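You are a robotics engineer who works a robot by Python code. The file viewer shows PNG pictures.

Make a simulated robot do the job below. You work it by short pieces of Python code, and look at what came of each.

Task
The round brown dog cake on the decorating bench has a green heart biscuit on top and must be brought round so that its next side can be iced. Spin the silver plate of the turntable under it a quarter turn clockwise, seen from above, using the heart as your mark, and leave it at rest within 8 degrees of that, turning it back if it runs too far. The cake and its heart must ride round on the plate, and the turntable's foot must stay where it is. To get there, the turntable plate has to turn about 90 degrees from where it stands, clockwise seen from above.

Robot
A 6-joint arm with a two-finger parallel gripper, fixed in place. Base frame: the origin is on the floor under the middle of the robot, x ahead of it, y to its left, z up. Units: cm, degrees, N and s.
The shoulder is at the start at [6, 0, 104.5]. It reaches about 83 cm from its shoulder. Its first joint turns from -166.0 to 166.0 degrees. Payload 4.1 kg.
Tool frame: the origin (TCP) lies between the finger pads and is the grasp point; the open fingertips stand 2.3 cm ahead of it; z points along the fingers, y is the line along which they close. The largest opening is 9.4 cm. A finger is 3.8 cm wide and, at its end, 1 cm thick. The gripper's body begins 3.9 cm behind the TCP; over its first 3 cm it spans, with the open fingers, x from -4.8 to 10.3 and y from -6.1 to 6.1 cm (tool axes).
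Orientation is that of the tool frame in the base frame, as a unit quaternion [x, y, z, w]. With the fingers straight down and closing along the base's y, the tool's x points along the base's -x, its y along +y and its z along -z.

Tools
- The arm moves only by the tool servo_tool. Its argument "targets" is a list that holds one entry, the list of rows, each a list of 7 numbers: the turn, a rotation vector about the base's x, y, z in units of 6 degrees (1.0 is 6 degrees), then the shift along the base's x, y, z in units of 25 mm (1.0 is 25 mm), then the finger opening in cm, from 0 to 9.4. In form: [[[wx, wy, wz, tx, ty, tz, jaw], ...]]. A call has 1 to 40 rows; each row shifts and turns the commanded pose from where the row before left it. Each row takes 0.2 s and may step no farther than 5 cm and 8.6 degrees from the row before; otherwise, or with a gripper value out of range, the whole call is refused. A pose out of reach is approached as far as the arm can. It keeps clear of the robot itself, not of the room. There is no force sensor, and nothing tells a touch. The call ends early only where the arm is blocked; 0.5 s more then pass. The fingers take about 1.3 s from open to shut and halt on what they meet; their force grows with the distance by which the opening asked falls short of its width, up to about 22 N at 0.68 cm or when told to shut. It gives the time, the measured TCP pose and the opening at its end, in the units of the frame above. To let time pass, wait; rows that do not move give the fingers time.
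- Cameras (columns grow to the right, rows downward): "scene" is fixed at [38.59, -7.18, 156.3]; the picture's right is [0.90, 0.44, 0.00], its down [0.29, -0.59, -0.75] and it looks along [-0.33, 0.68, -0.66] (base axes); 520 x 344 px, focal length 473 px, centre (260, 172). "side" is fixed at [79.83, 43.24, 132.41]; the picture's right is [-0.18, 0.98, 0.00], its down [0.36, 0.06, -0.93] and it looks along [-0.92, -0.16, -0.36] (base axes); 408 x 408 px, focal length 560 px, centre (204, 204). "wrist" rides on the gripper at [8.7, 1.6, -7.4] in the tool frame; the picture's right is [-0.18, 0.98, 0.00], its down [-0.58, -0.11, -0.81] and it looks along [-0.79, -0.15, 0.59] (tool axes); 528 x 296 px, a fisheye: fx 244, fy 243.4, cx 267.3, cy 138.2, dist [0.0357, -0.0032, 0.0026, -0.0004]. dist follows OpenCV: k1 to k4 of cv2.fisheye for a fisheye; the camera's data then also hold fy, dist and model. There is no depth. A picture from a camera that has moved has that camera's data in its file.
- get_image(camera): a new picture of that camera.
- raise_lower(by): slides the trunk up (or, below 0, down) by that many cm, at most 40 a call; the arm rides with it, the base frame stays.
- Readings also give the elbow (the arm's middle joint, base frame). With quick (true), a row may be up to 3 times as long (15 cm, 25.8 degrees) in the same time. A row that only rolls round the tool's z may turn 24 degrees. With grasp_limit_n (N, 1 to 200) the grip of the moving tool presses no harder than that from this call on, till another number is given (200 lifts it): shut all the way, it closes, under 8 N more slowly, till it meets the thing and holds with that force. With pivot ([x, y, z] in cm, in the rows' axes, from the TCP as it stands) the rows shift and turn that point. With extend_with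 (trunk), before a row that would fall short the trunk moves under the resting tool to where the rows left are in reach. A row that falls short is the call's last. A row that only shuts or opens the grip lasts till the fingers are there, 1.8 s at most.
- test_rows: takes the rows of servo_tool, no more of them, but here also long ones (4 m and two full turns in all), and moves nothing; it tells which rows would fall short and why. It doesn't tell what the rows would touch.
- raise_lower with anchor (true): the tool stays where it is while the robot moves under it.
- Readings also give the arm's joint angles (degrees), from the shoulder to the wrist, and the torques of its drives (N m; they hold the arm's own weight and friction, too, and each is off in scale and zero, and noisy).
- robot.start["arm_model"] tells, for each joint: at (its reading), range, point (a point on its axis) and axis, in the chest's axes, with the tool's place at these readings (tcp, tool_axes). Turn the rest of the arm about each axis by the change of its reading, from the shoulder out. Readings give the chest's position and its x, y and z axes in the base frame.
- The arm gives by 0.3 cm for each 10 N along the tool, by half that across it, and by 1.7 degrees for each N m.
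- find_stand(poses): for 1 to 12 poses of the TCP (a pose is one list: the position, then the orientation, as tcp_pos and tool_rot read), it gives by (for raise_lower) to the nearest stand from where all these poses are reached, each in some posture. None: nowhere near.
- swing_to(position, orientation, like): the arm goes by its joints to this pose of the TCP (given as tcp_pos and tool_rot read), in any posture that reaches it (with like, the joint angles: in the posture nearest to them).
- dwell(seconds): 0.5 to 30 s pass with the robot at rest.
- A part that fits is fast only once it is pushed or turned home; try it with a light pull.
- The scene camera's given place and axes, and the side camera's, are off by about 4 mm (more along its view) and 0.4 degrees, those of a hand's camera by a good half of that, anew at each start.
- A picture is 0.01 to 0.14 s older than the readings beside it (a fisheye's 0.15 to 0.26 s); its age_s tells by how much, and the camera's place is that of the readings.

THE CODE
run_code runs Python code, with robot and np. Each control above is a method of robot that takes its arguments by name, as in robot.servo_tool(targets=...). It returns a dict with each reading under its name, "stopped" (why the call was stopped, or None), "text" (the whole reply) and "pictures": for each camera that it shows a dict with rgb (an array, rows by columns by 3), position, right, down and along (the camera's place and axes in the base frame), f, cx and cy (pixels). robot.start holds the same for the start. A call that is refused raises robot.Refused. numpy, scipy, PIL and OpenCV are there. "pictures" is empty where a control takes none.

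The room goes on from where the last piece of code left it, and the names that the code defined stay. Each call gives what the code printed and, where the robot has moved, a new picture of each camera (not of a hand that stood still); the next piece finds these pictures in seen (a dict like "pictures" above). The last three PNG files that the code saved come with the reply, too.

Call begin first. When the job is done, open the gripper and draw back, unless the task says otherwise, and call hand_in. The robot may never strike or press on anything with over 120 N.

Request:
begin()

```text
The code runs in /workdir/runs/start0.
t: 0.0
tcp_pos: [-5.11, 36.14, 121.84]
tool_rot: [0.0, 1.0, 0.0, -0.001]
finger_gap: 9.41
joint angles: [-107.2, 0.8, 0.0, 88.7, 0.0, 90.5, 107.2]
joint torques: [-0.25, -8.98, 0.27, -7.33, -0.02, -0.07, -0.06]
elbow: [4.85, 3.91, 135.69]
trunk travel left (down, up): [-47.5, 11.5]
chest position: [0.01, -0.03, 104.55]
chest axes: [[1.0, -0.0002, 0.0001], [0.0002, 1.0, -0.0001], [-0.0001, 0.0001, 1.0]]
at 0 s; pictures: scene, wrist, side
```

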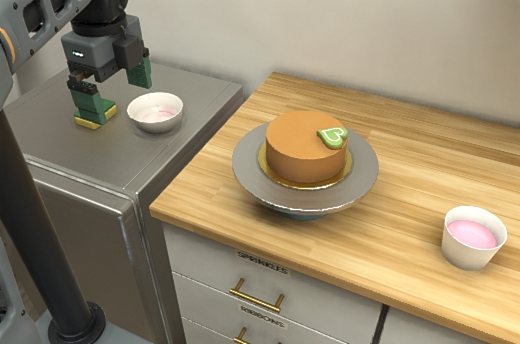

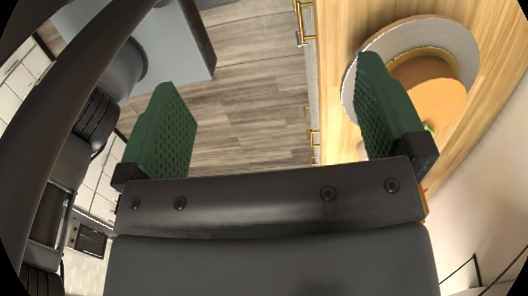

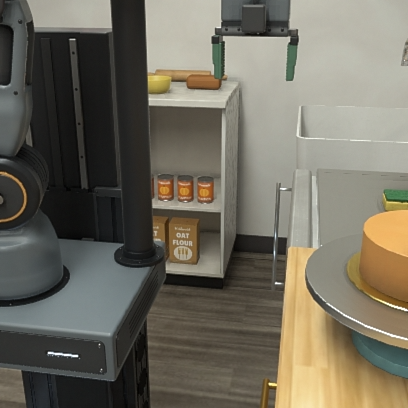

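```python
import cv2, json
from PIL import Image
st=robot.start
print(st.keys())
for k,v in st.items():
    if k not in('pictures','text'): print(k,v)
for n,p in st['pictures'].items():
    print(n,{k:v for k,v in p.items() if k!='rgb'})
def save(p,name,s=3,box=None):
    im=Image.fromarray(p['rgb'] if isinstance(p,dict) else p)
    if box: im=im.crop(box)
    im=im.resize((im.width*s,im.height*s),Image.BICUBIC); im.save(name)
P0=st['pictures']
save(P0['scene'],'a.png',6,(220,90,400,240))
save(P0['side'],'b.png',5,(270,180,408,408))
save(P0['wrist'],'c.png',3)
```

```text
dict_keys(['stopped', 'text', 't', 'tcp_pos', 'tool_rot', 'finger_gap', 'joint angles', 'joint torques', 'elbow', 'trunk travel left (down, up)', 'chest position', 'chest axes', 'pictures', 'arm_model'])
stopped None
t 0.0
tcp_pos [-5.11, 36.14, 121.84]
tool_rot [0.0, 1.0, 0.0, -0.001]
finger_gap 9.41
joint angles [-107.2, 0.8, 0.0, 88.7, 0.0, 90.5, 107.2]
joint torques [-0.25, -8.98, 0.27, -7.33, -0.02, -0.07, -0.06]
elbow [4.85, 3.91, 135.69]
trunk travel left (down, up) [-47.5, 11.5]
chest position [0.01, -0.03, 104.55]
chest axes [[1.0, -0.0002, 0.0001], [0.0002, 1.0, -0.0001], [-0.0001, 0.0001, 1.0]]
arm_model {'at': [-107.17, 0.77, 0.0, 88.69, -0.01, 90.54, 107.18], 'range': [[-164.0, 164.0], [-84.0, 118.0], [0.0, 0.0], [2.0, 147.0], [-164.0, 164.0], [-115.0, 115.0], [-172.0, 172.0]], 'point': [[6.01, -0.01, -16.08], [6.01, -0.01, 0.01], [5.97, 0.11, 9.37], [4.82, 3.84, 31.17], [1.64, 14.11, 34.9], [-5.12, 35.99, 35.12], [-5.12, 35.99, 28.12]], 'axis': [[-0.0001, 0.0001, -1.0], [-0.9554, -0.2952, 0.0], [0.0, 0.0, 0.0], [-0.9554, -0.2952, 0.0], [-0.2952, 0.9554, 0.0096], [-0.9554, -0.2952, -0.0001], [0.0, 0.0002, -1.0]], 'slides': [False, False, False, False, False, False, False], 'tcp': [-5.12, 35.99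, 17.42], 'tool_axes': [[-1.0, 0.0001, 0.0], [0.0001, 1.0, 0.0002], [0.0, 0.0002, -1.0]]}
scene {'position': array([ 38.59,  -7.18, 156.3 ]), 'right': array([0.9002, 0.4356, 0.    ]), 'down': array([ 0.2864, -0.5918, -0.7535]), 'along': array([-0.3282,  0.6782, -0.6575]), 'f': 472.6, 'cx': 260.0, 'cy': 172.0, 'age_s': 0.084}
wrist {'position': array([-13.7 ,  37.62, 129.21]), 'right': array([ 1.835e-01,  9.830e-01, -9.000e-04]), 'down': array([ 0.5816, -0.1077,  0.8064]), 'along': array([ 0.7925, -0.1486, -0.5914]), 'f': 244.0, 'cx': 267.3, 'cy': 138.2, 'fy': 243.4, 'dist': array([ 0.0357, -0.0032,  0.0026, -0.0004]), 'model': 'fisheye', 'age_s': 0.198}
side {'position': array([ 79.83,  43.24, 132.41]), 'right': array([-0.176 ,  0.9844,  0.    ]), 'down': array([ 0.3588,  0.0642, -0.9312]), 'along': array([-0.9167, -0.1639, -0.3645]), 'f': 560.5, 'cx': 204.0, 'cy': 204.0, 'age_s': 0.098}
at 0 s; pictures: a.png, b.png, c.png
```

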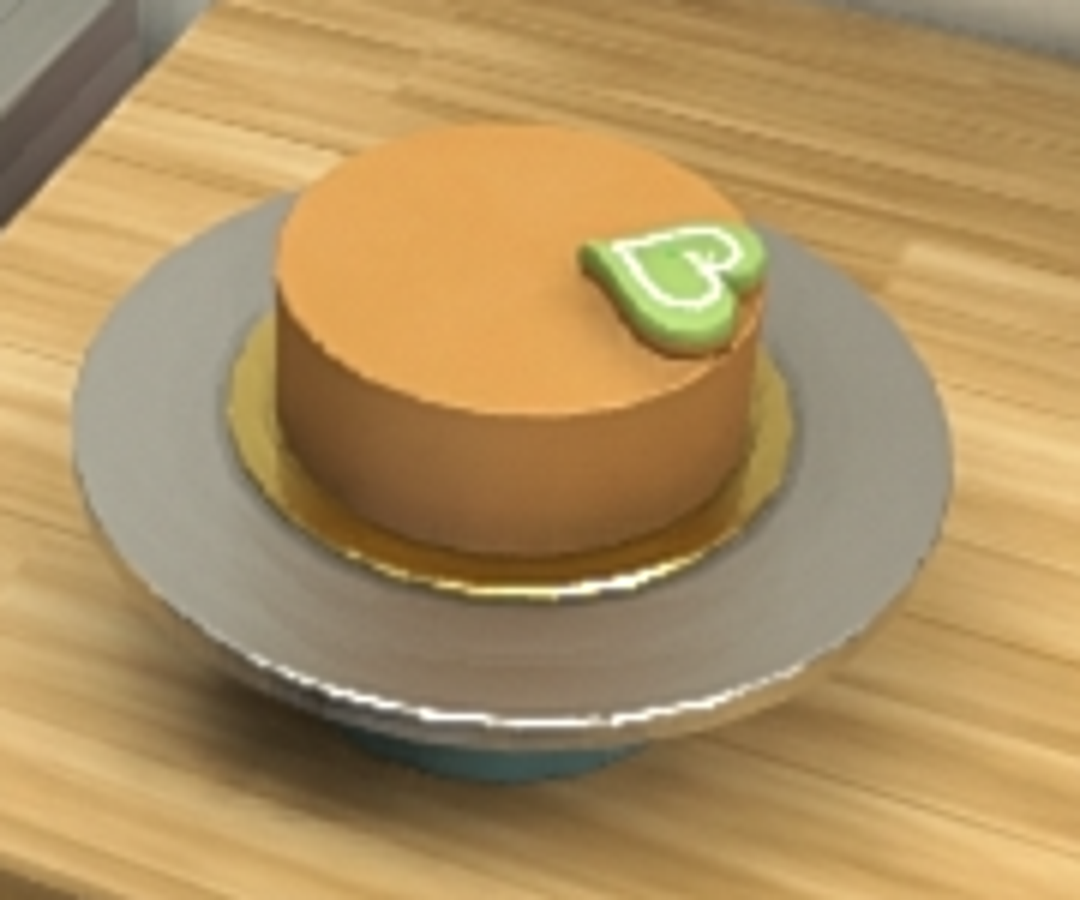

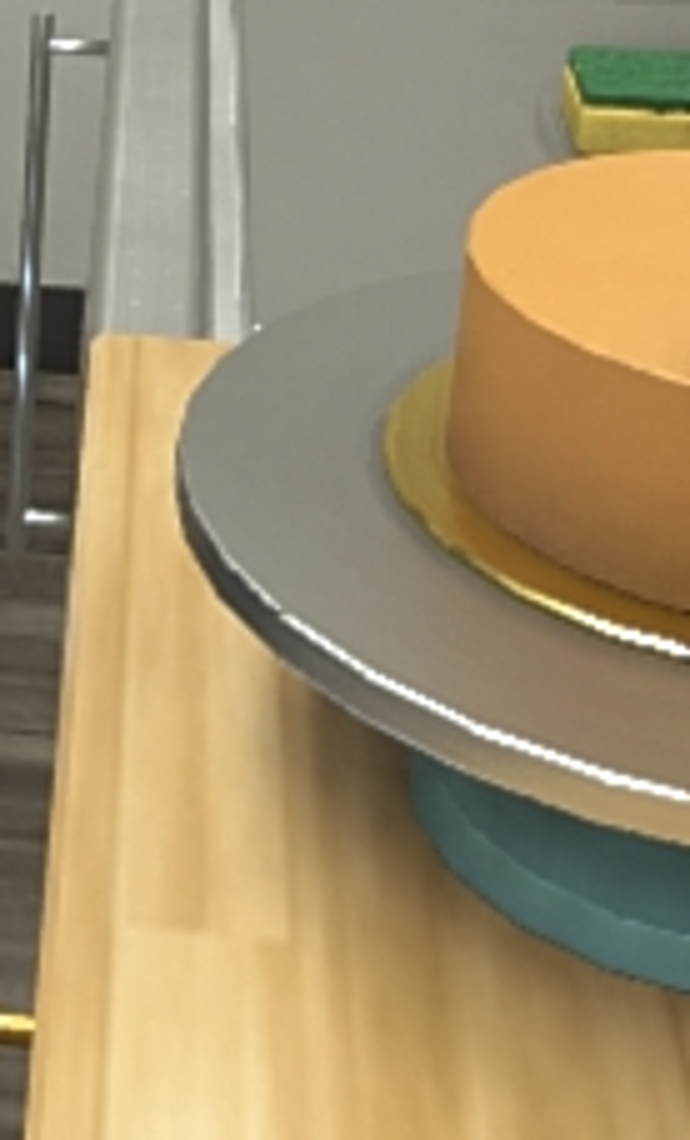

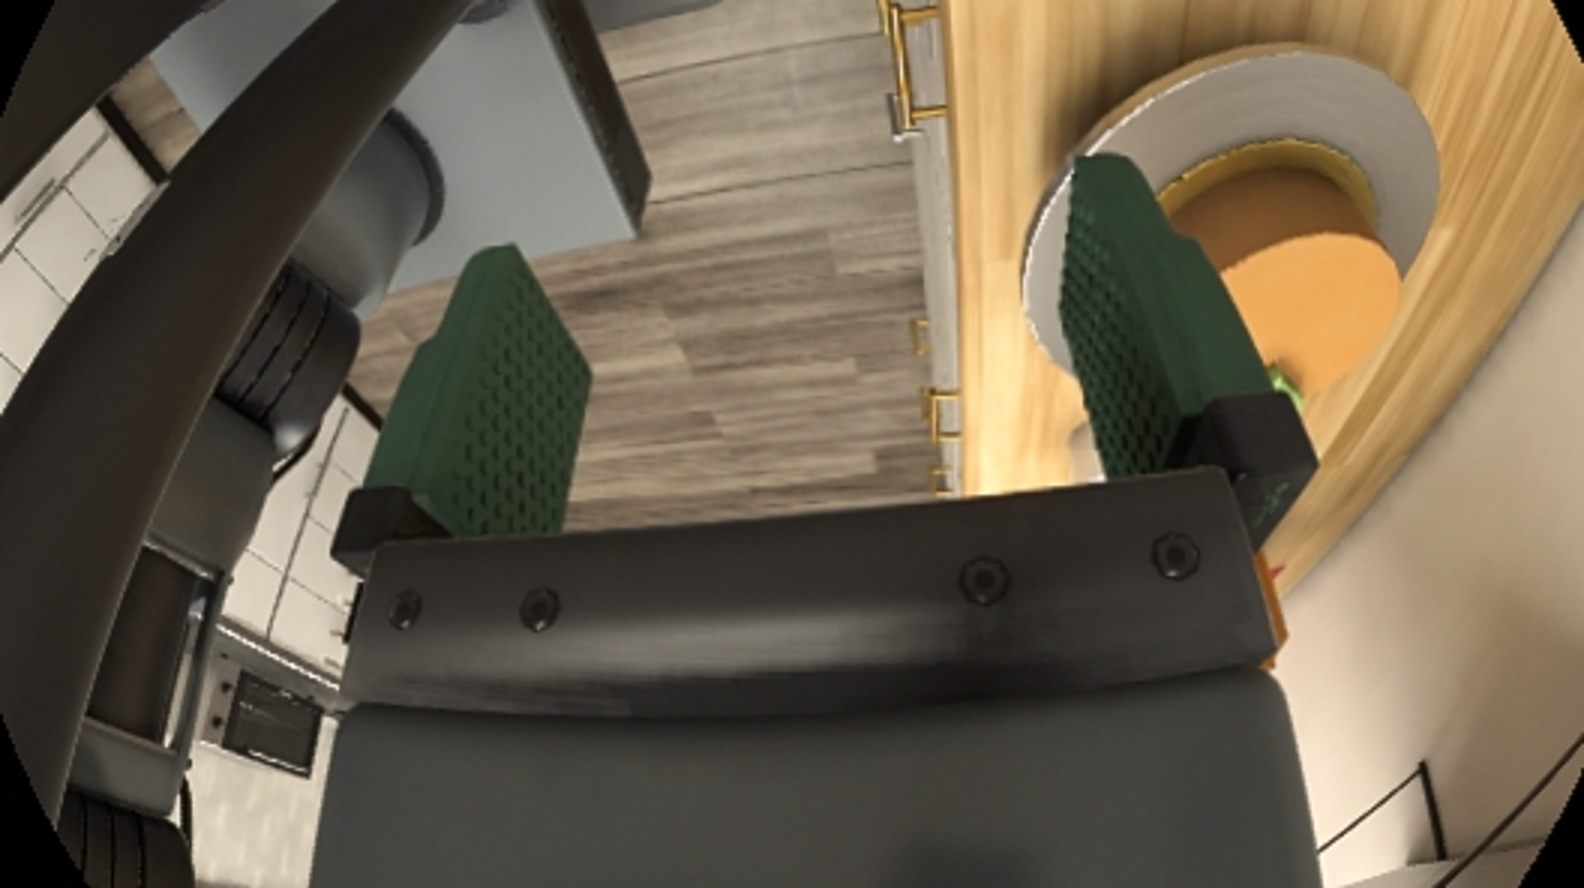

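```python
from scipy.optimize import least_squares
from scipy.spatial.transform import Rotation as Rot
def ray(p,uv):
    uv=np.atleast_2d(np.array(uv,float))
    if p.get('model')=='fisheye':
        K=np.array([[p['f'],0,p['cx']],[0,p['fy'],p['cy']],[0,0,1]])
        xd=(uv[:,0]-p['cx'])/p['f']; yd=(uv[:,1]-p['cy'])/p['fy']
        td=np.hypot(xd,yd); th=td.copy(); k=p['dist']
        for i in range(20):
            th=td/(1+k[0]*th**2+k[1]*th**4+k[2]*th**6+k[3]*th**8)
        s=np.sin(th)/np.maximum(td,1e-9)
        d=np.c_[xd*s,yd*s,np.cos(th)]
    else:
        d=np.c_[(uv[:,0]-p['cx'])/p['f'],(uv[:,1]-p['cy'])/p['f'],np.ones(len(uv))]
    D=d@np.array([p['right'],p['down'],p['along']])
    return D/np.linalg.norm(D,axis=1,keepdims=True)
def proj(p,X):
    X=np.atleast_2d(np.array(X,float))-p['position']
    c=X@np.array([p['right'],p['down'],p['along']]).T
    if p.get('model')=='fisheye':
        r=np.hypot(c[:,0],c[:,1]); th=np.arctan2(r,c[:,2]); k=p['dist']
        td=th*(1+k[0]*th**2+k[1]*th**4+k[2]*th**6+k[3]*th**8)
        return np.c_[p['cx']+p['f']*td*c[:,0]/r,p['cy']+p['fy']*td*c[:,1]/r]
    return np.c_[p['cx']+p['f']*c[:,0]/c[:,2],p['cy']+p['f']*c[:,1]/c[:,2]]
def onz(p,uv,z):
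    D=ray(p,uv); t=(z-p['position'][2])/D[:,2]
    return p['position']+D*t[:,None]
def fitc(obs,x0):
    def res(x):
        return np.concatenate([np.linalg.norm(onz(p,uv,x[2])[:,:2]-x[:2],axis=1)-x[3] for p,uv in obs])
    r=least_squares(res,x0); return r.x.round(2),r.fun.round(2)
sc=lambda L:np.array(L)/6+[220,90]
sd=lambda L:np.array(L)/5+[270,180]
wr=lambda L:np.array(L)/3
o1=(P0['scene'],sc([(72,420),(98,330),(180,245),(290,190),(780,232),(880,305),(952,450),(260,660),(440,718),(600,720),(800,668)]))
o2=(P0['side'],sd([(178,450),(200,380),(260,325),(350,288),(450,270),(280,612),(400,688),(500,738),(620,780),(685,795)]))
o3=(P0['wrist'],wr([(1025,290),(1045,210),(1100,140),(1160,95),(1240,60),(1310,54),(1400,85),(1440,170),(1420,250)]))
print(fitc([o1,o2],[20,60,98,15]));print(fitc([o1,o2,o3],[20,60,98,15]))
c1=(P0['scene'],sc([(276,265),(310,190),(400,138),(500,123),(620,138),(710,190),(330,355),(430,403),(540,416),(650,398),(730,355)]))
c2=(P0['side'],sd([(467,245),(490,198),(570,163),(680,150),(500,298),(580,345),(685,381)]))
c3=(P0['wrist'],wr([(1230,268),(1290,238),(1340,232),(1385,250),(1400,295),(1375,350)]))
print(fitc([c1,c2],[20,60,105,8]));print(fitc([c1,c2,c3],[20,60,105,8]))
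for z in (86,88,90,92):
  print(z,onz(P0['scene'],[(150,208),(273,72),(519,343)],z).round(1).tolist(),onz(P0['side'],sd([(92,340),(30,1130)]),z).round(1).tolist())
```

```text
(array([16.12, 58.82, 99.25, 13.86]), array([-0.04, -0.02, -0.01,  0.09,  0.03, -0.02, -0.1 , -0.18, -0.1 ,
       -0.24, -0.18,  0.17,  0.14,  0.14,  0.05, -0.18,  0.13,  0.03,
        0.13,  0.13,  0.03]))
(array([16.08, 58.85, 99.22, 13.88]), array([-0.08, -0.06, -0.06,  0.05,  0.03, -0.01, -0.08, -0.2 , -0.1 ,
       -0.24, -0.16,  0.19,  0.16,  0.16,  0.07, -0.16,  0.14,  0.03,
        0.13,  0.12,  0.02, -0.04,  0.03, -0.03, -0.05,  0.05, -0.01,
        0.11,  0.06, -0.08]))
(array([ 16.07,  58.78, 105.16,   7.43]), array([-0.06, -0.12,  0.01,  0.08,  0.18, -0.15, -0.03, -0.04, -0.12,
       -0.16, -0.09,  0.13,  0.01, -0.03,  0.03,  0.21,  0.14,  0.03]))
(array([ 16.1 ,  58.85, 105.17,   7.48]), array([-0.05, -0.14, -0.07, -0.03,  0.05, -0.28, -0.  , -0.01, -0.11,
       -0.19, -0.15,  0.15,  0.03, -0.03, -0.  ,  0.23,  0.13,  0.01,
       -0.07,  0.07,  0.05, -0.01,  0.06,  0.38]))
86 [[-12.1, 45.1, 86.0], [-12.8, 107.9, 86.0], [58.9, 45.9, 86.0]] [[-17.2, 42.1, 86.0], [26.1, 42.3, 86.0]]
88 [[-10.7, 43.6, 88.0], [-11.3, 104.6, 88.0], [58.3, 44.4, 88.0]] [[-13.0, 42.2, 88.0], [28.4, 42.3, 88.0]]
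90 [[-9.3, 42.1, 90.0], [-9.9, 101.4, 90.0], [57.7, 42.9, 90.0]] [[-8.9, 42.2, 90.0], [30.8, 42.4, 90.0]]
92 [[-7.8, 40.6, 92.0], [-8.4, 98.1, 92.0], [57.2, 41.4, 92.0]] [[-4.7, 42.3, 92.0], [33.1, 42.4, 92.0]]
at 0 s; pictures: none, as the robot has not moved
```

```python
C=np.array([16.1,58.85]); ZP=99.22; ZC=105.17
def topview(p,z,half=16,s=25):
    n=int(2*half*s); g=(np.arange(n)+.5)/s-half
    X,Y=np.meshgrid(C[0]+g,C[1]-g)
    uv=proj(p,np.c_[X.ravel(),Y.ravel(),np.full(n*n,z)])-0.5
    return cv2.remap(p['rgb'],uv[:,0].reshape(n,n).astype('f4'),uv[:,1].reshape(n,n).astype('f4'),cv2.INTER_CUBIC)
def heart(p,name=None,z=ZC+0.7):
    half,s=10,40
    T=topview(p,z,half,s); f=T.astype(float)
    m=((f[...,1]>f[...,0]+2)&(f[...,1]>f[...,2]+35)&(f[...,1]>110)).astype('u1')
    m=cv2.morphologyEx(m,cv2.MORPH_CLOSE,np.ones((15,15),'u1'))
    cs,_=cv2.findContours(m,cv2.RETR_EXTERNAL,cv2.CHAIN_APPROX_NONE)
    if not cs: return None
    c=max(cs,key=cv2.contourArea); M=cv2.moments(c)
    x,y=(M['m10']/M['m00']+.5)/s-half, half-(M['m01']/M['m00']+.5)/s
    if name:
        T=T.copy(); cv2.drawContours(T,[c],-1,(255,0,0),1); cv2.circle(T,(half*s,half*s),4,(0,0,255),-1); cv2.circle(T,(half*s,half*s),int(7.5*s),(0,0,255),1); Image.fromarray(T).save(name)
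    return dict(ang=round(np.degrees(np.arctan2(y,x)),1),r=round(np.hypot(x,y),2),area=round(M['m00']/s/s,1))
H0=heart(P0['scene'],'a.png'); print(H0)
def tri(obs):
    A=np.zeros((3,3));b=np.zeros(3)
    for p,uv in obs:
        d=ray(p,uv)[0];M=np.eye(3)-np.outer(d,d);A+=M;b+=M@p['position']
    return np.linalg.solve(A,b)
print('pole',tri([(P0['scene'],(77,325)),(P0['side'],(138,255))]))
TILT=20
def toolR(phi,tilt=TILT):
    a,t=np.radians(phi),np.radians(tilt); o=np.array([np.cos(a),np.sin(a),0]); d=np.array([0,0,-1.])
    z=d*np.cos(t)-o*np.sin(t); x=o*np.cos(t)+d*np.sin(t)
    return Rot.from_matrix(np.c_[x,np.cross(z,x),z])
TIP=np.array([1.9,0,2.3])
def pose(phi,r,h,tilt=TILT):
    R=toolR(phi,tilt);a=np.radians(phi)
    return np.r_[C+r*np.array([np.cos(a),np.sin(a)]),ZP+h]-R.apply(TIP),R
def mkrows(p,R,goals,jaw,dp=2.0,da=6.0):
    rows=[]
    for q,S in goals:
        w=(S*R.inv()).as_rotvec(degrees=True); d=np.array(q)-p
        n=int(max(1,np.ceil(np.linalg.norm(d)/dp-1e-6),np.ceil(np.linalg.norm(w)/da-1e-6)))
        rows+=[list(np.r_[w/n/6,d/n/2.5,jaw])]*n; p,R=np.array(q),S
    return [[float(v) for v in r] for r in rows]
cp,cR=np.array(st['tcp_pos']),Rot.from_quat(st['tool_rot'])
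g=[pose(-50,12.6,16),pose(-50,12.6,0)]+[pose(a,12.6,0) for a in range(-60,-151,-10)]
print(robot.test_rows(targets=[mkrows(cp,cR,g,0,50,30)])['text'])
```

```text
{'ang': np.float64(5.3), 'r': np.float64(5.0), 'area': 19.8}
pole [-5.13603473 16.51124452 88.4322311 ]
every row is in reach
at 0 s; pictures: scene, wrist, side, a.png
```

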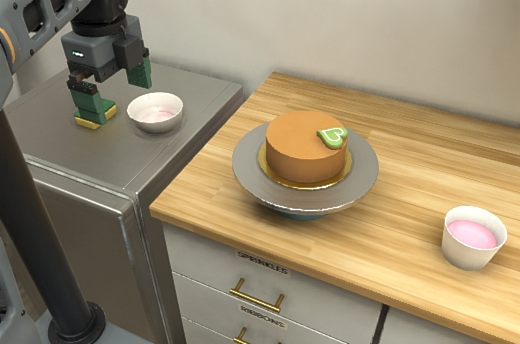

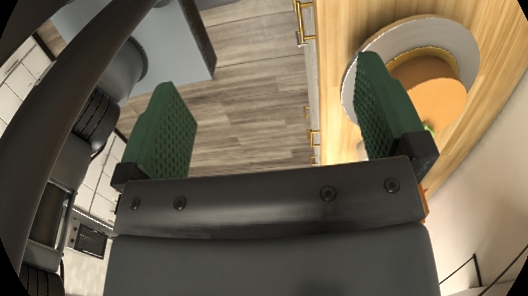

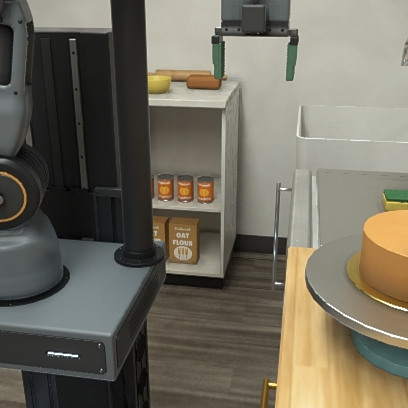

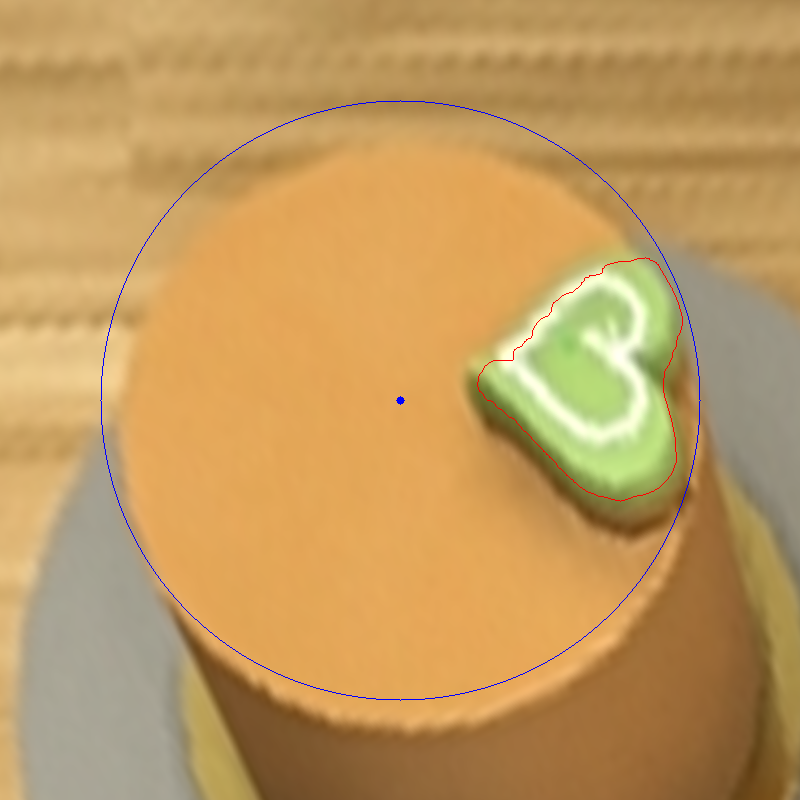

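```python
def go(goals,jaw=0,dp=2.0,da=6.0,tail=1,**kw):
    global cp,cR,last
    rows=mkrows(cp,cR,goals,jaw,dp,da)+[[0,0,0,0,0,0,jaw]]*tail
    for i in range(0,len(rows),40):
        last=robot.servo_tool(targets=[rows[i:i+40]],**kw)
        if last['stopped']:
            print('STOPPED',last['text']); cp,cR=np.array(last['tcp_pos']),Rot.from_quat(last['tool_rot']); return last
    cp,cR=np.array(goals[-1][0]),goals[-1][1]
    rep(last); return last
def rep(r):
    R=Rot.from_quat(r['tool_rot']); t=np.array(r['tcp_pos'])+R.apply(TIP); d=t[:2]-C
    print('t',r['t'],'tip phi %.1f r %.2f h %.2f'%(np.degrees(np.arctan2(d[1],d[0])),np.hypot(*d),t[2]-ZP),'err',(np.array(r['tcp_pos'])-cp).round(2),(R*cR.inv()).as_rotvec(degrees=True).round(2),'gap',r['finger_gap'],'tq',r['joint torques'])
go([pose(-55,12.6,18),pose(-55,12.6,12)])
print(last['text'])
```

```text
t 5.3 tip phi -55.4 r 12.82 h 11.93 err [ 0.06 -0.24 -0.07] [-0.06  0.14  0.13] gap 0.01 tq [-0.62, -14.72, 0.2, -7.4, 0.22, -0.25, 0.03]
t: 5.3
tcp_pos: [22.81, 49.11, 113.96]
tool_rot: [0.874, -0.454, -0.155, -0.079]
finger_gap: 0.01
joint angles: [-65.3, 21.6, 0.0, 77.1, 18.2, 71.9, -63.9]
joint torques: [-0.62, -14.72, 0.2, -7.4, 0.22, -0.25, 0.03]
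elbow: [12.36, 13.35, 132.04]
joints allow a turn about the tool's z of: [230.0, -100.0]
trunk travel left (down, up): [-47.5, 11.5]
chest position: [0.02, -0.03, 104.55]
chest axes: [[1.0, 0.0, 0.0], [0.0, 1.0, -0.0001], [0.0, 0.0001, 1.0]]
at 5 s; pictures: scene, wrist, side
```

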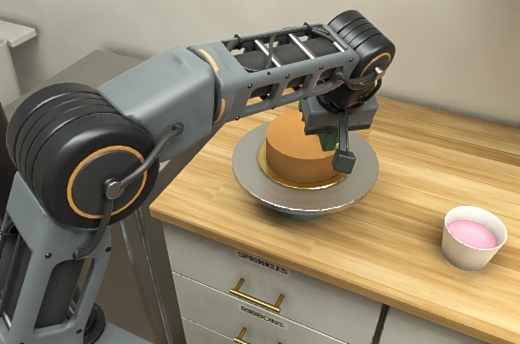

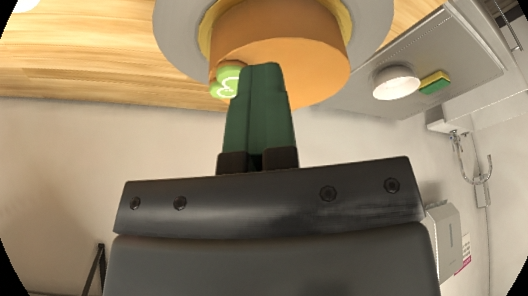

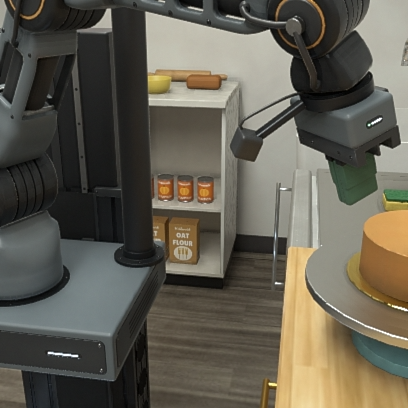

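```python
go([pose(-55,12.6,3)],dp=1.0,tail=2)
def overlay(p,r,name,box,s):
    im=np.array(Image.fromarray(p['rgb']).crop(box).resize(((box[2]-box[0])*s,(box[3]-box[1])*s),Image.BICUBIC))
    R=Rot.from_quat(r['tool_rot']); T=np.array(r['tcp_pos'])
    def dots(X,col,rad=2):
        for u in proj(p,X): cv2.circle(im,tuple(int(v) for v in (u-box[:2])*s),rad,col,-1)
    dots(T+R.apply([[x,y,2.3] for x in(-1.9,0,1.9) for y in(-1,1)]),(255,0,0),3)
    a=np.radians(np.arange(0,360,10))
    dots(np.c_[C[0]+13.88*np.cos(a),C[1]+13.88*np.sin(a),a*0+ZP],(0,0,255))
    dots(np.c_[C[0]+7.48*np.cos(a),C[1]+7.48*np.sin(a),a*0+ZC],(0,0,255))
    t=T+R.apply(TIP); t[2]=ZP; dots([t],(255,0,255),3)
    Image.fromarray(im).save(name)
pic=lambda n:robot.get_image(camera=n)['pictures'][n]
overlay(pic('side'),last,'a.png',(270,170,408,340),6)
overlay(pic('wrist'),last,'b.png',(100,0,440,170),4)
```

```text
t 7.6 tip phi -55.0 r 12.88 h 3.06 err [ 0.17 -0.23  0.06] [-0.12  0.07 -0.03] gap 0.01 tq [-0.26, -14.71, 0.25, -7.44, 0.21, -0.15, 0.02]
at 8 s; pictures: scene, wrist, side, a.png, b.png
```

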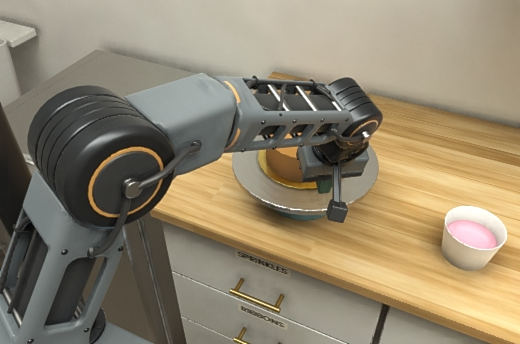

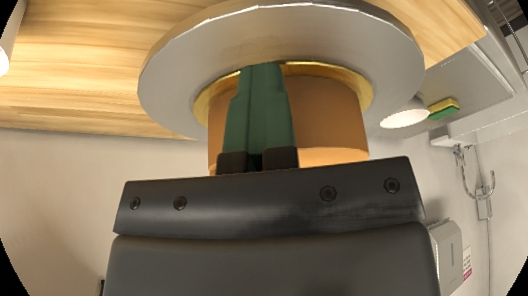

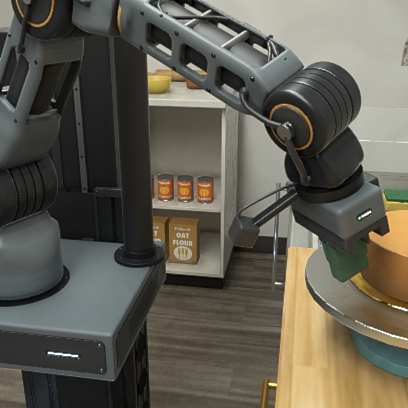

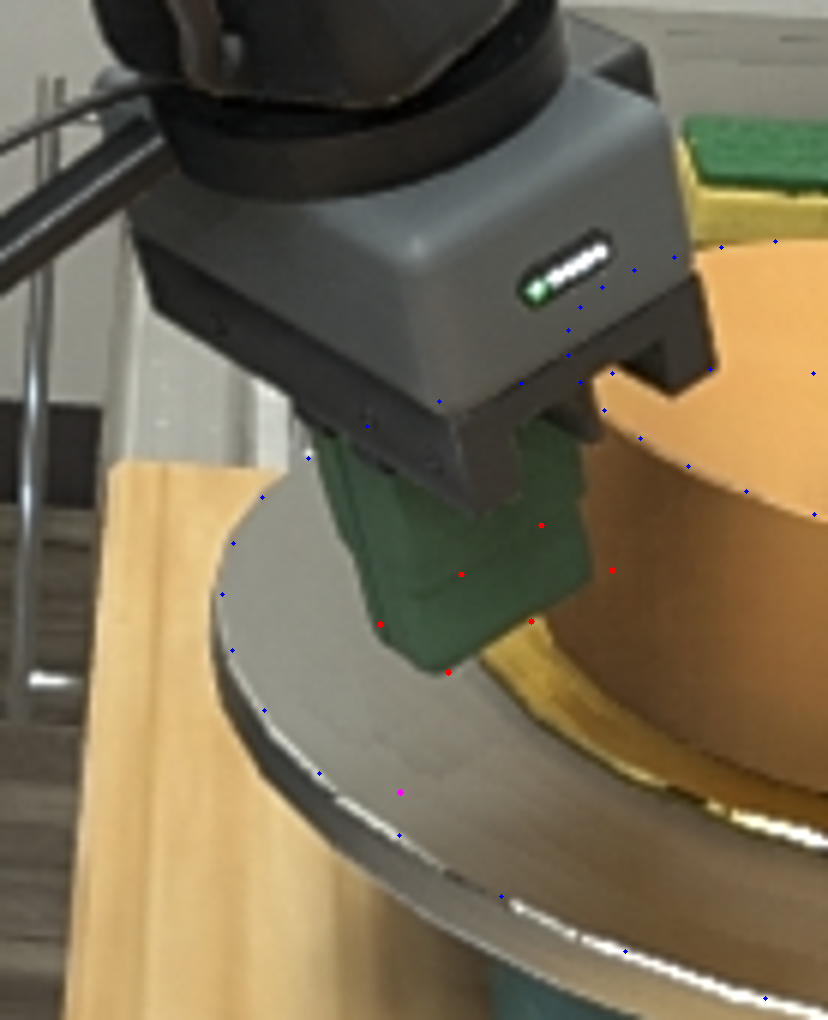

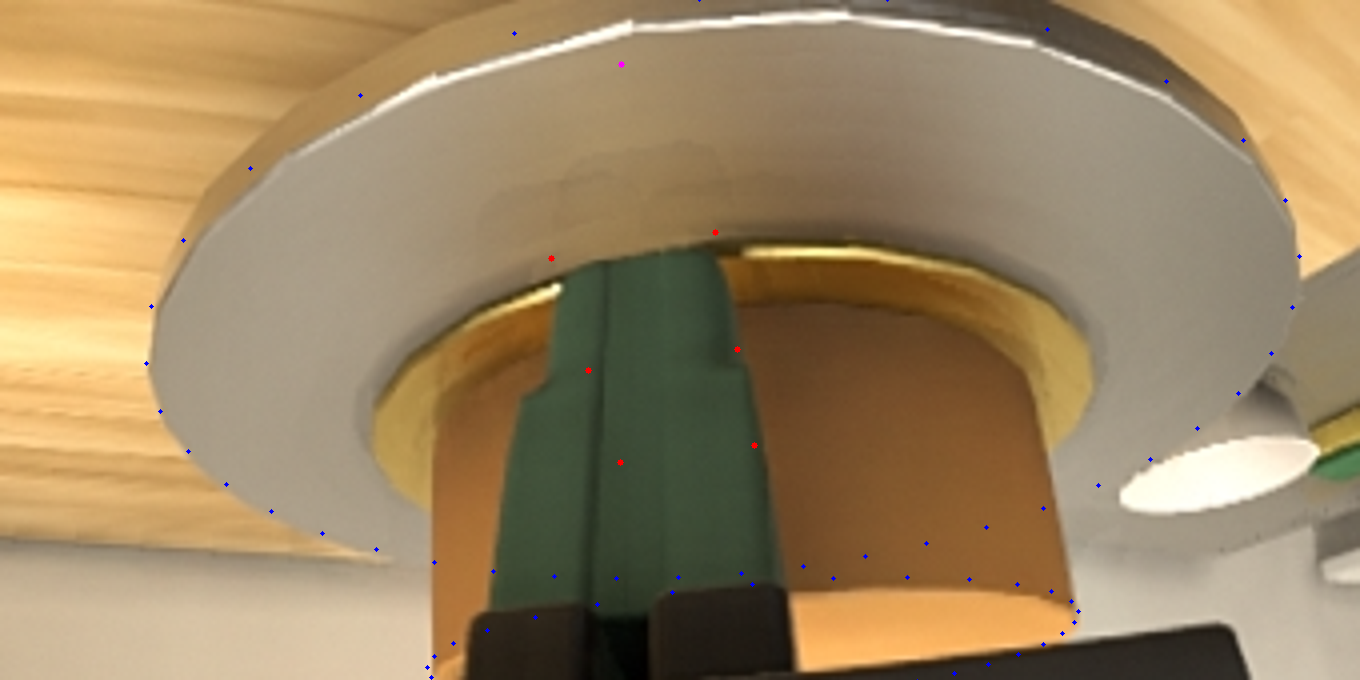

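```python
RC=12.4
go([pose(-55,RC,1.2)],dp=0.5,tail=2)
base=[]
for h in (1.0,0.8):
    go([pose(-55,RC,h)],tail=2); base.append(last['joint torques'])
base=np.mean(base,0)
h=0.8
while h>-0.35:
    h=round(h-0.1,2); print(h,end=' ')
    go([pose(-55,RC,h)],tail=2)
    d=np.array(last['joint torques'])-base
    if d[1]>0.9: break
overlay(pic('side'),last,'a.png',(270,200,408,340),6)
overlay(pic('wrist'),last,'b.png',(100,0,440,170),4)
```

```text
t 8.9 tip phi -55.0 r 12.50 h 1.13 err [ 0.06 -0.07 -0.07] [-0.12  0.07 -0.03] gap 0.01 tq [-0.39, -14.72, 0.28, -6.99, 0.25, -0.24, 0.0]
t 9.6 tip phi -55.0 r 12.50 h 1.05 err [ 0.06 -0.08  0.05] [-0.12  0.07 -0.03] gap 0.01 tq [-0.38, -14.88, 0.13, -7.07, 0.26, -0.17, -0.01]
t 10.3 tip phi -54.9 r 12.54 h 0.73 err [ 0.1  -0.1  -0.07] [-0.12  0.07 -0.03] gap 0.01 tq [-0.25, -14.94, 0.18, -7.05, 0.25, -0.16, -0.04]
0.7 t 11.0 tip phi -55.0 r 12.43 h 0.70 err [ 0.02 -0.02 -0.  ] [-0.12  0.07 -0.03] gap 0.01 tq [-0.26, -15.03, 0.21, -7.08, 0.24, -0.18, -0.04]
0.6 t 11.7 tip phi -55.0 r 12.56 h 0.53 err [ 0.09 -0.13 -0.07] [-0.12  0.07 -0.03] gap 0.01 tq [-0.26, -14.55, 0.14, -7.19, 0.21, -0.14, -0.02]
0.5 t 12.4 tip phi -55.4 r 12.59 h 0.51 err [ 0.03 -0.2   0.01] [-0.12  0.07 -0.03] gap 0.01 tq [-0.16, -14.92, 0.27, -7.08, 0.26, -0.19, -0.04]
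0.4 t 13.1 tip phi -55.0 r 12.52 h 0.34 err [ 0.07 -0.09 -0.06] [-0.12  0.07 -0.03] gap 0.01 tq [-0.56, -14.85, 0.17, -7.01, 0.29, -0.19, -0.03]
0.3 t 13.8 tip phi -55.2 r 12.49 h 0.26 err [ 0.03 -0.09 -0.04] [-0.12  0.07 -0.03] gap 0.01 tq [-0.15, -15.0, 0.11, -7.11, 0.24, -0.22, -0.02]
0.2 t 14.5 tip phi -55.5 r 12.52 h 0.10 err [-0.02 -0.16 -0.1 ] [-0.12  0.07 -0.03] gap 0.01 tq [-0.4, -14.01, 0.08, -6.78, 0.13, -0.1, 0.0]
at 15 s; pictures: scene, wrist, side, a.png, b.png
```

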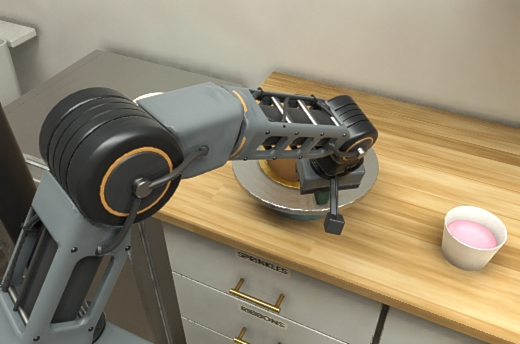

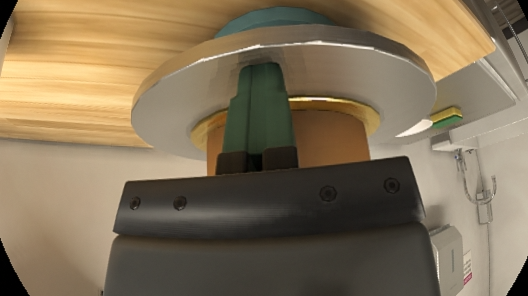

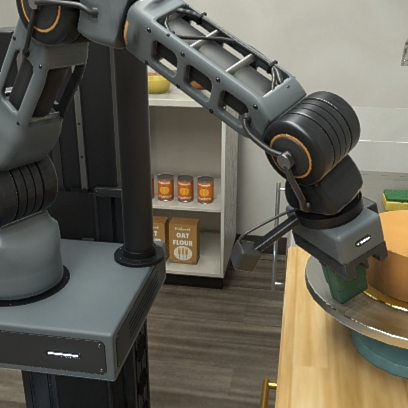

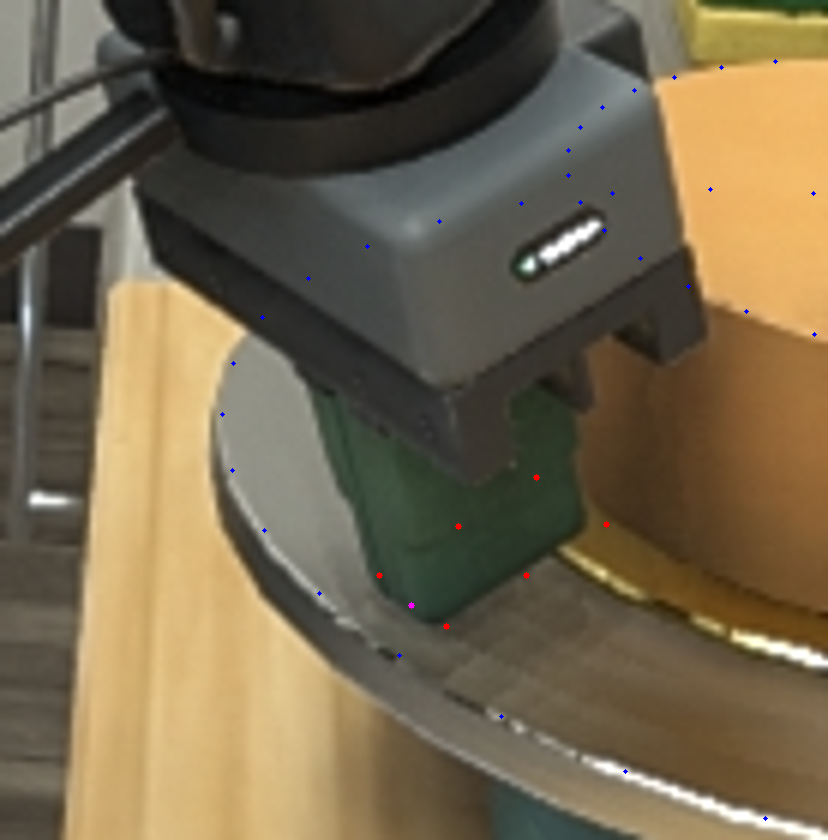

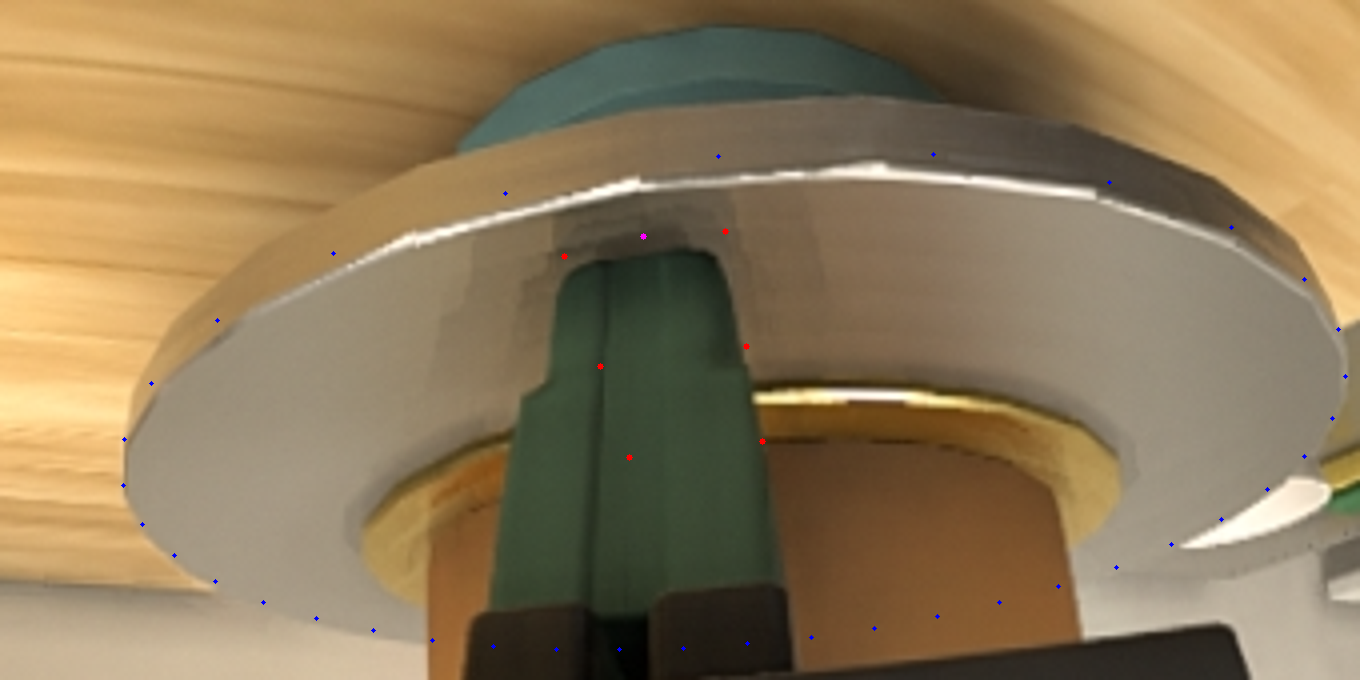

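```python
W0=pic('wrist')
HH=0.1
go([pose(-55,RC,HH)],tail=2)
def arc(a0,a1,h,step=1.5):
    n=int(np.ceil(abs(a1-a0)/step))+2
    w=np.ones(n); w[0]=w[-1]=0.33; w[1]=w[-2]=0.67
    A=a0+(a1-a0)*np.cumsum(w)/w.sum()
    return go([pose(a,RC,h) for a in A],tail=2)
arc(-55,-75,HH)
S=pic('scene'); print(heart(S,'c.png'))
overlay(pic('side'),last,'a.png',(270,200,408,400),5)
overlay(pic('wrist'),last,'b.png',(100,0,440,170),4)
```

```text
t 15.2 tip phi -55.5 r 12.52 h 0.10 err [-0.02 -0.16 -0.  ] [-0.02  0.02 -0.05] gap 0.01 tq [-0.14, -13.58, 0.1, -6.25, 0.12, -0.08, 0.01]
t 18.9 tip phi -74.8 r 12.57 h 0.16 err [ 0.08 -0.16  0.06] [ 0.15 -0.24  0.05] gap 0.01 tq [-0.34, -11.62, 0.25, -5.62, 0.06, -0.05, -0.03]
{'ang': np.float64(-10.7), 'r': np.float64(5.72), 'area': 9.9}
at 19 s; pictures: scene, wrist, side, c.png, a.png, b.png
```

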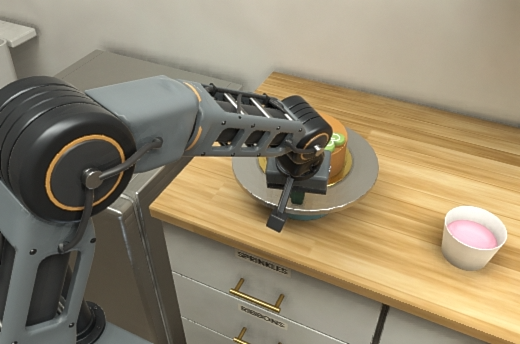

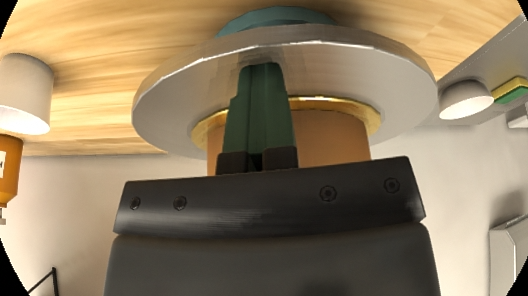

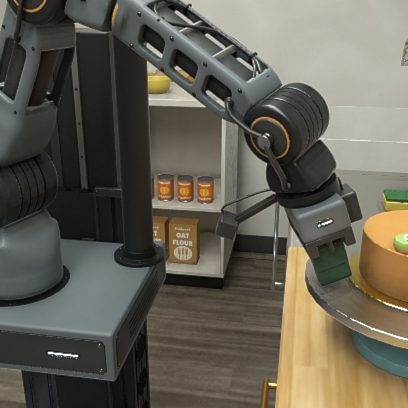

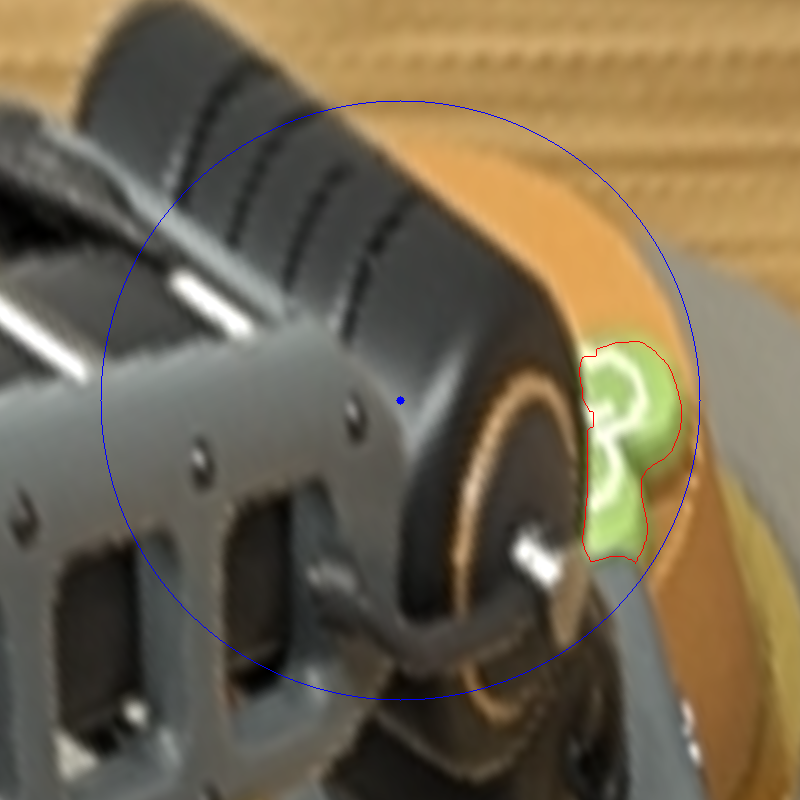

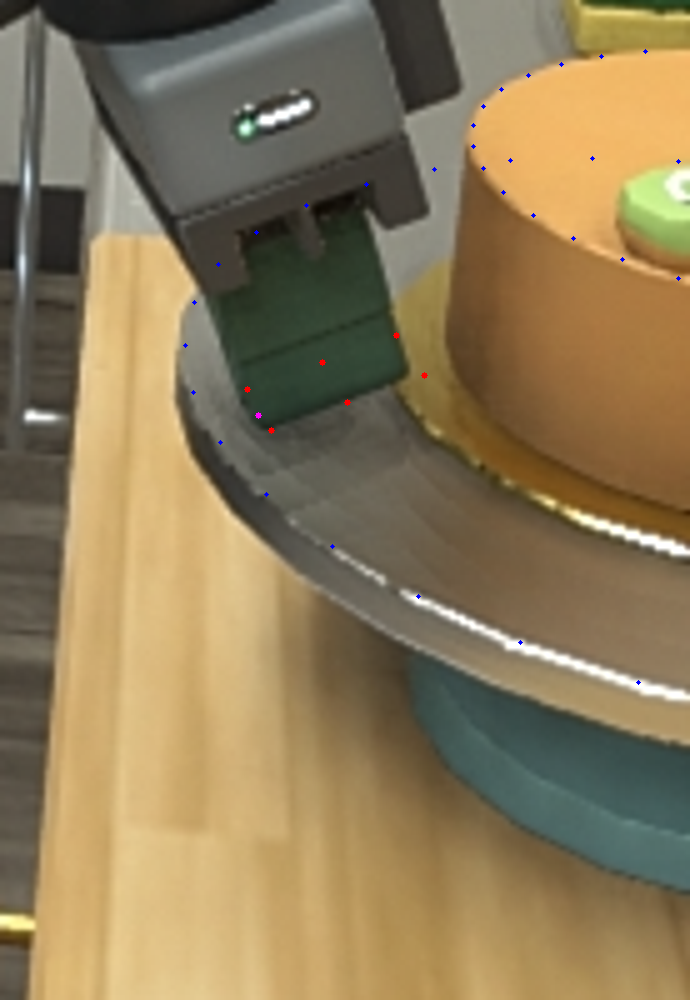

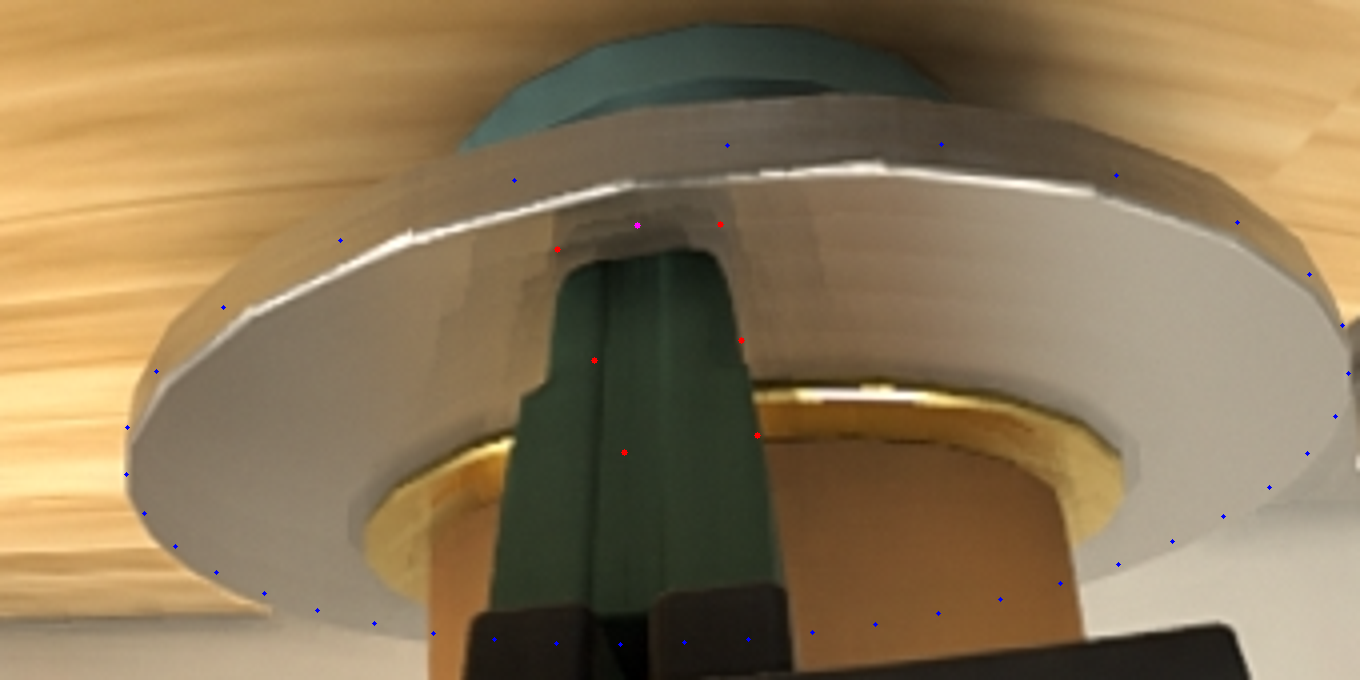

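```python
arc(-75,-110,HH)
S=pic('scene'); print(heart(S,'c.png'))
overlay(pic('side'),last,'a.png',(270,200,408,400),5)
overlay(pic('wrist'),last,'b.png',(100,0,440,170),4)
```

```text
t 24.6 tip phi -110.1 r 12.42 h 0.21 err [-0.02 -0.01  0.11] [-0.06 -0.   -0.11] gap 0.01 tq [-0.26, -12.06, 0.03, -6.88, -0.01, -0.48, -0.06]
{'ang': np.float64(-50.8), 'r': np.float64(4.81), 'area': 19.6}
at 25 s; pictures: scene, wrist, side, c.png, a.png, b.png
```

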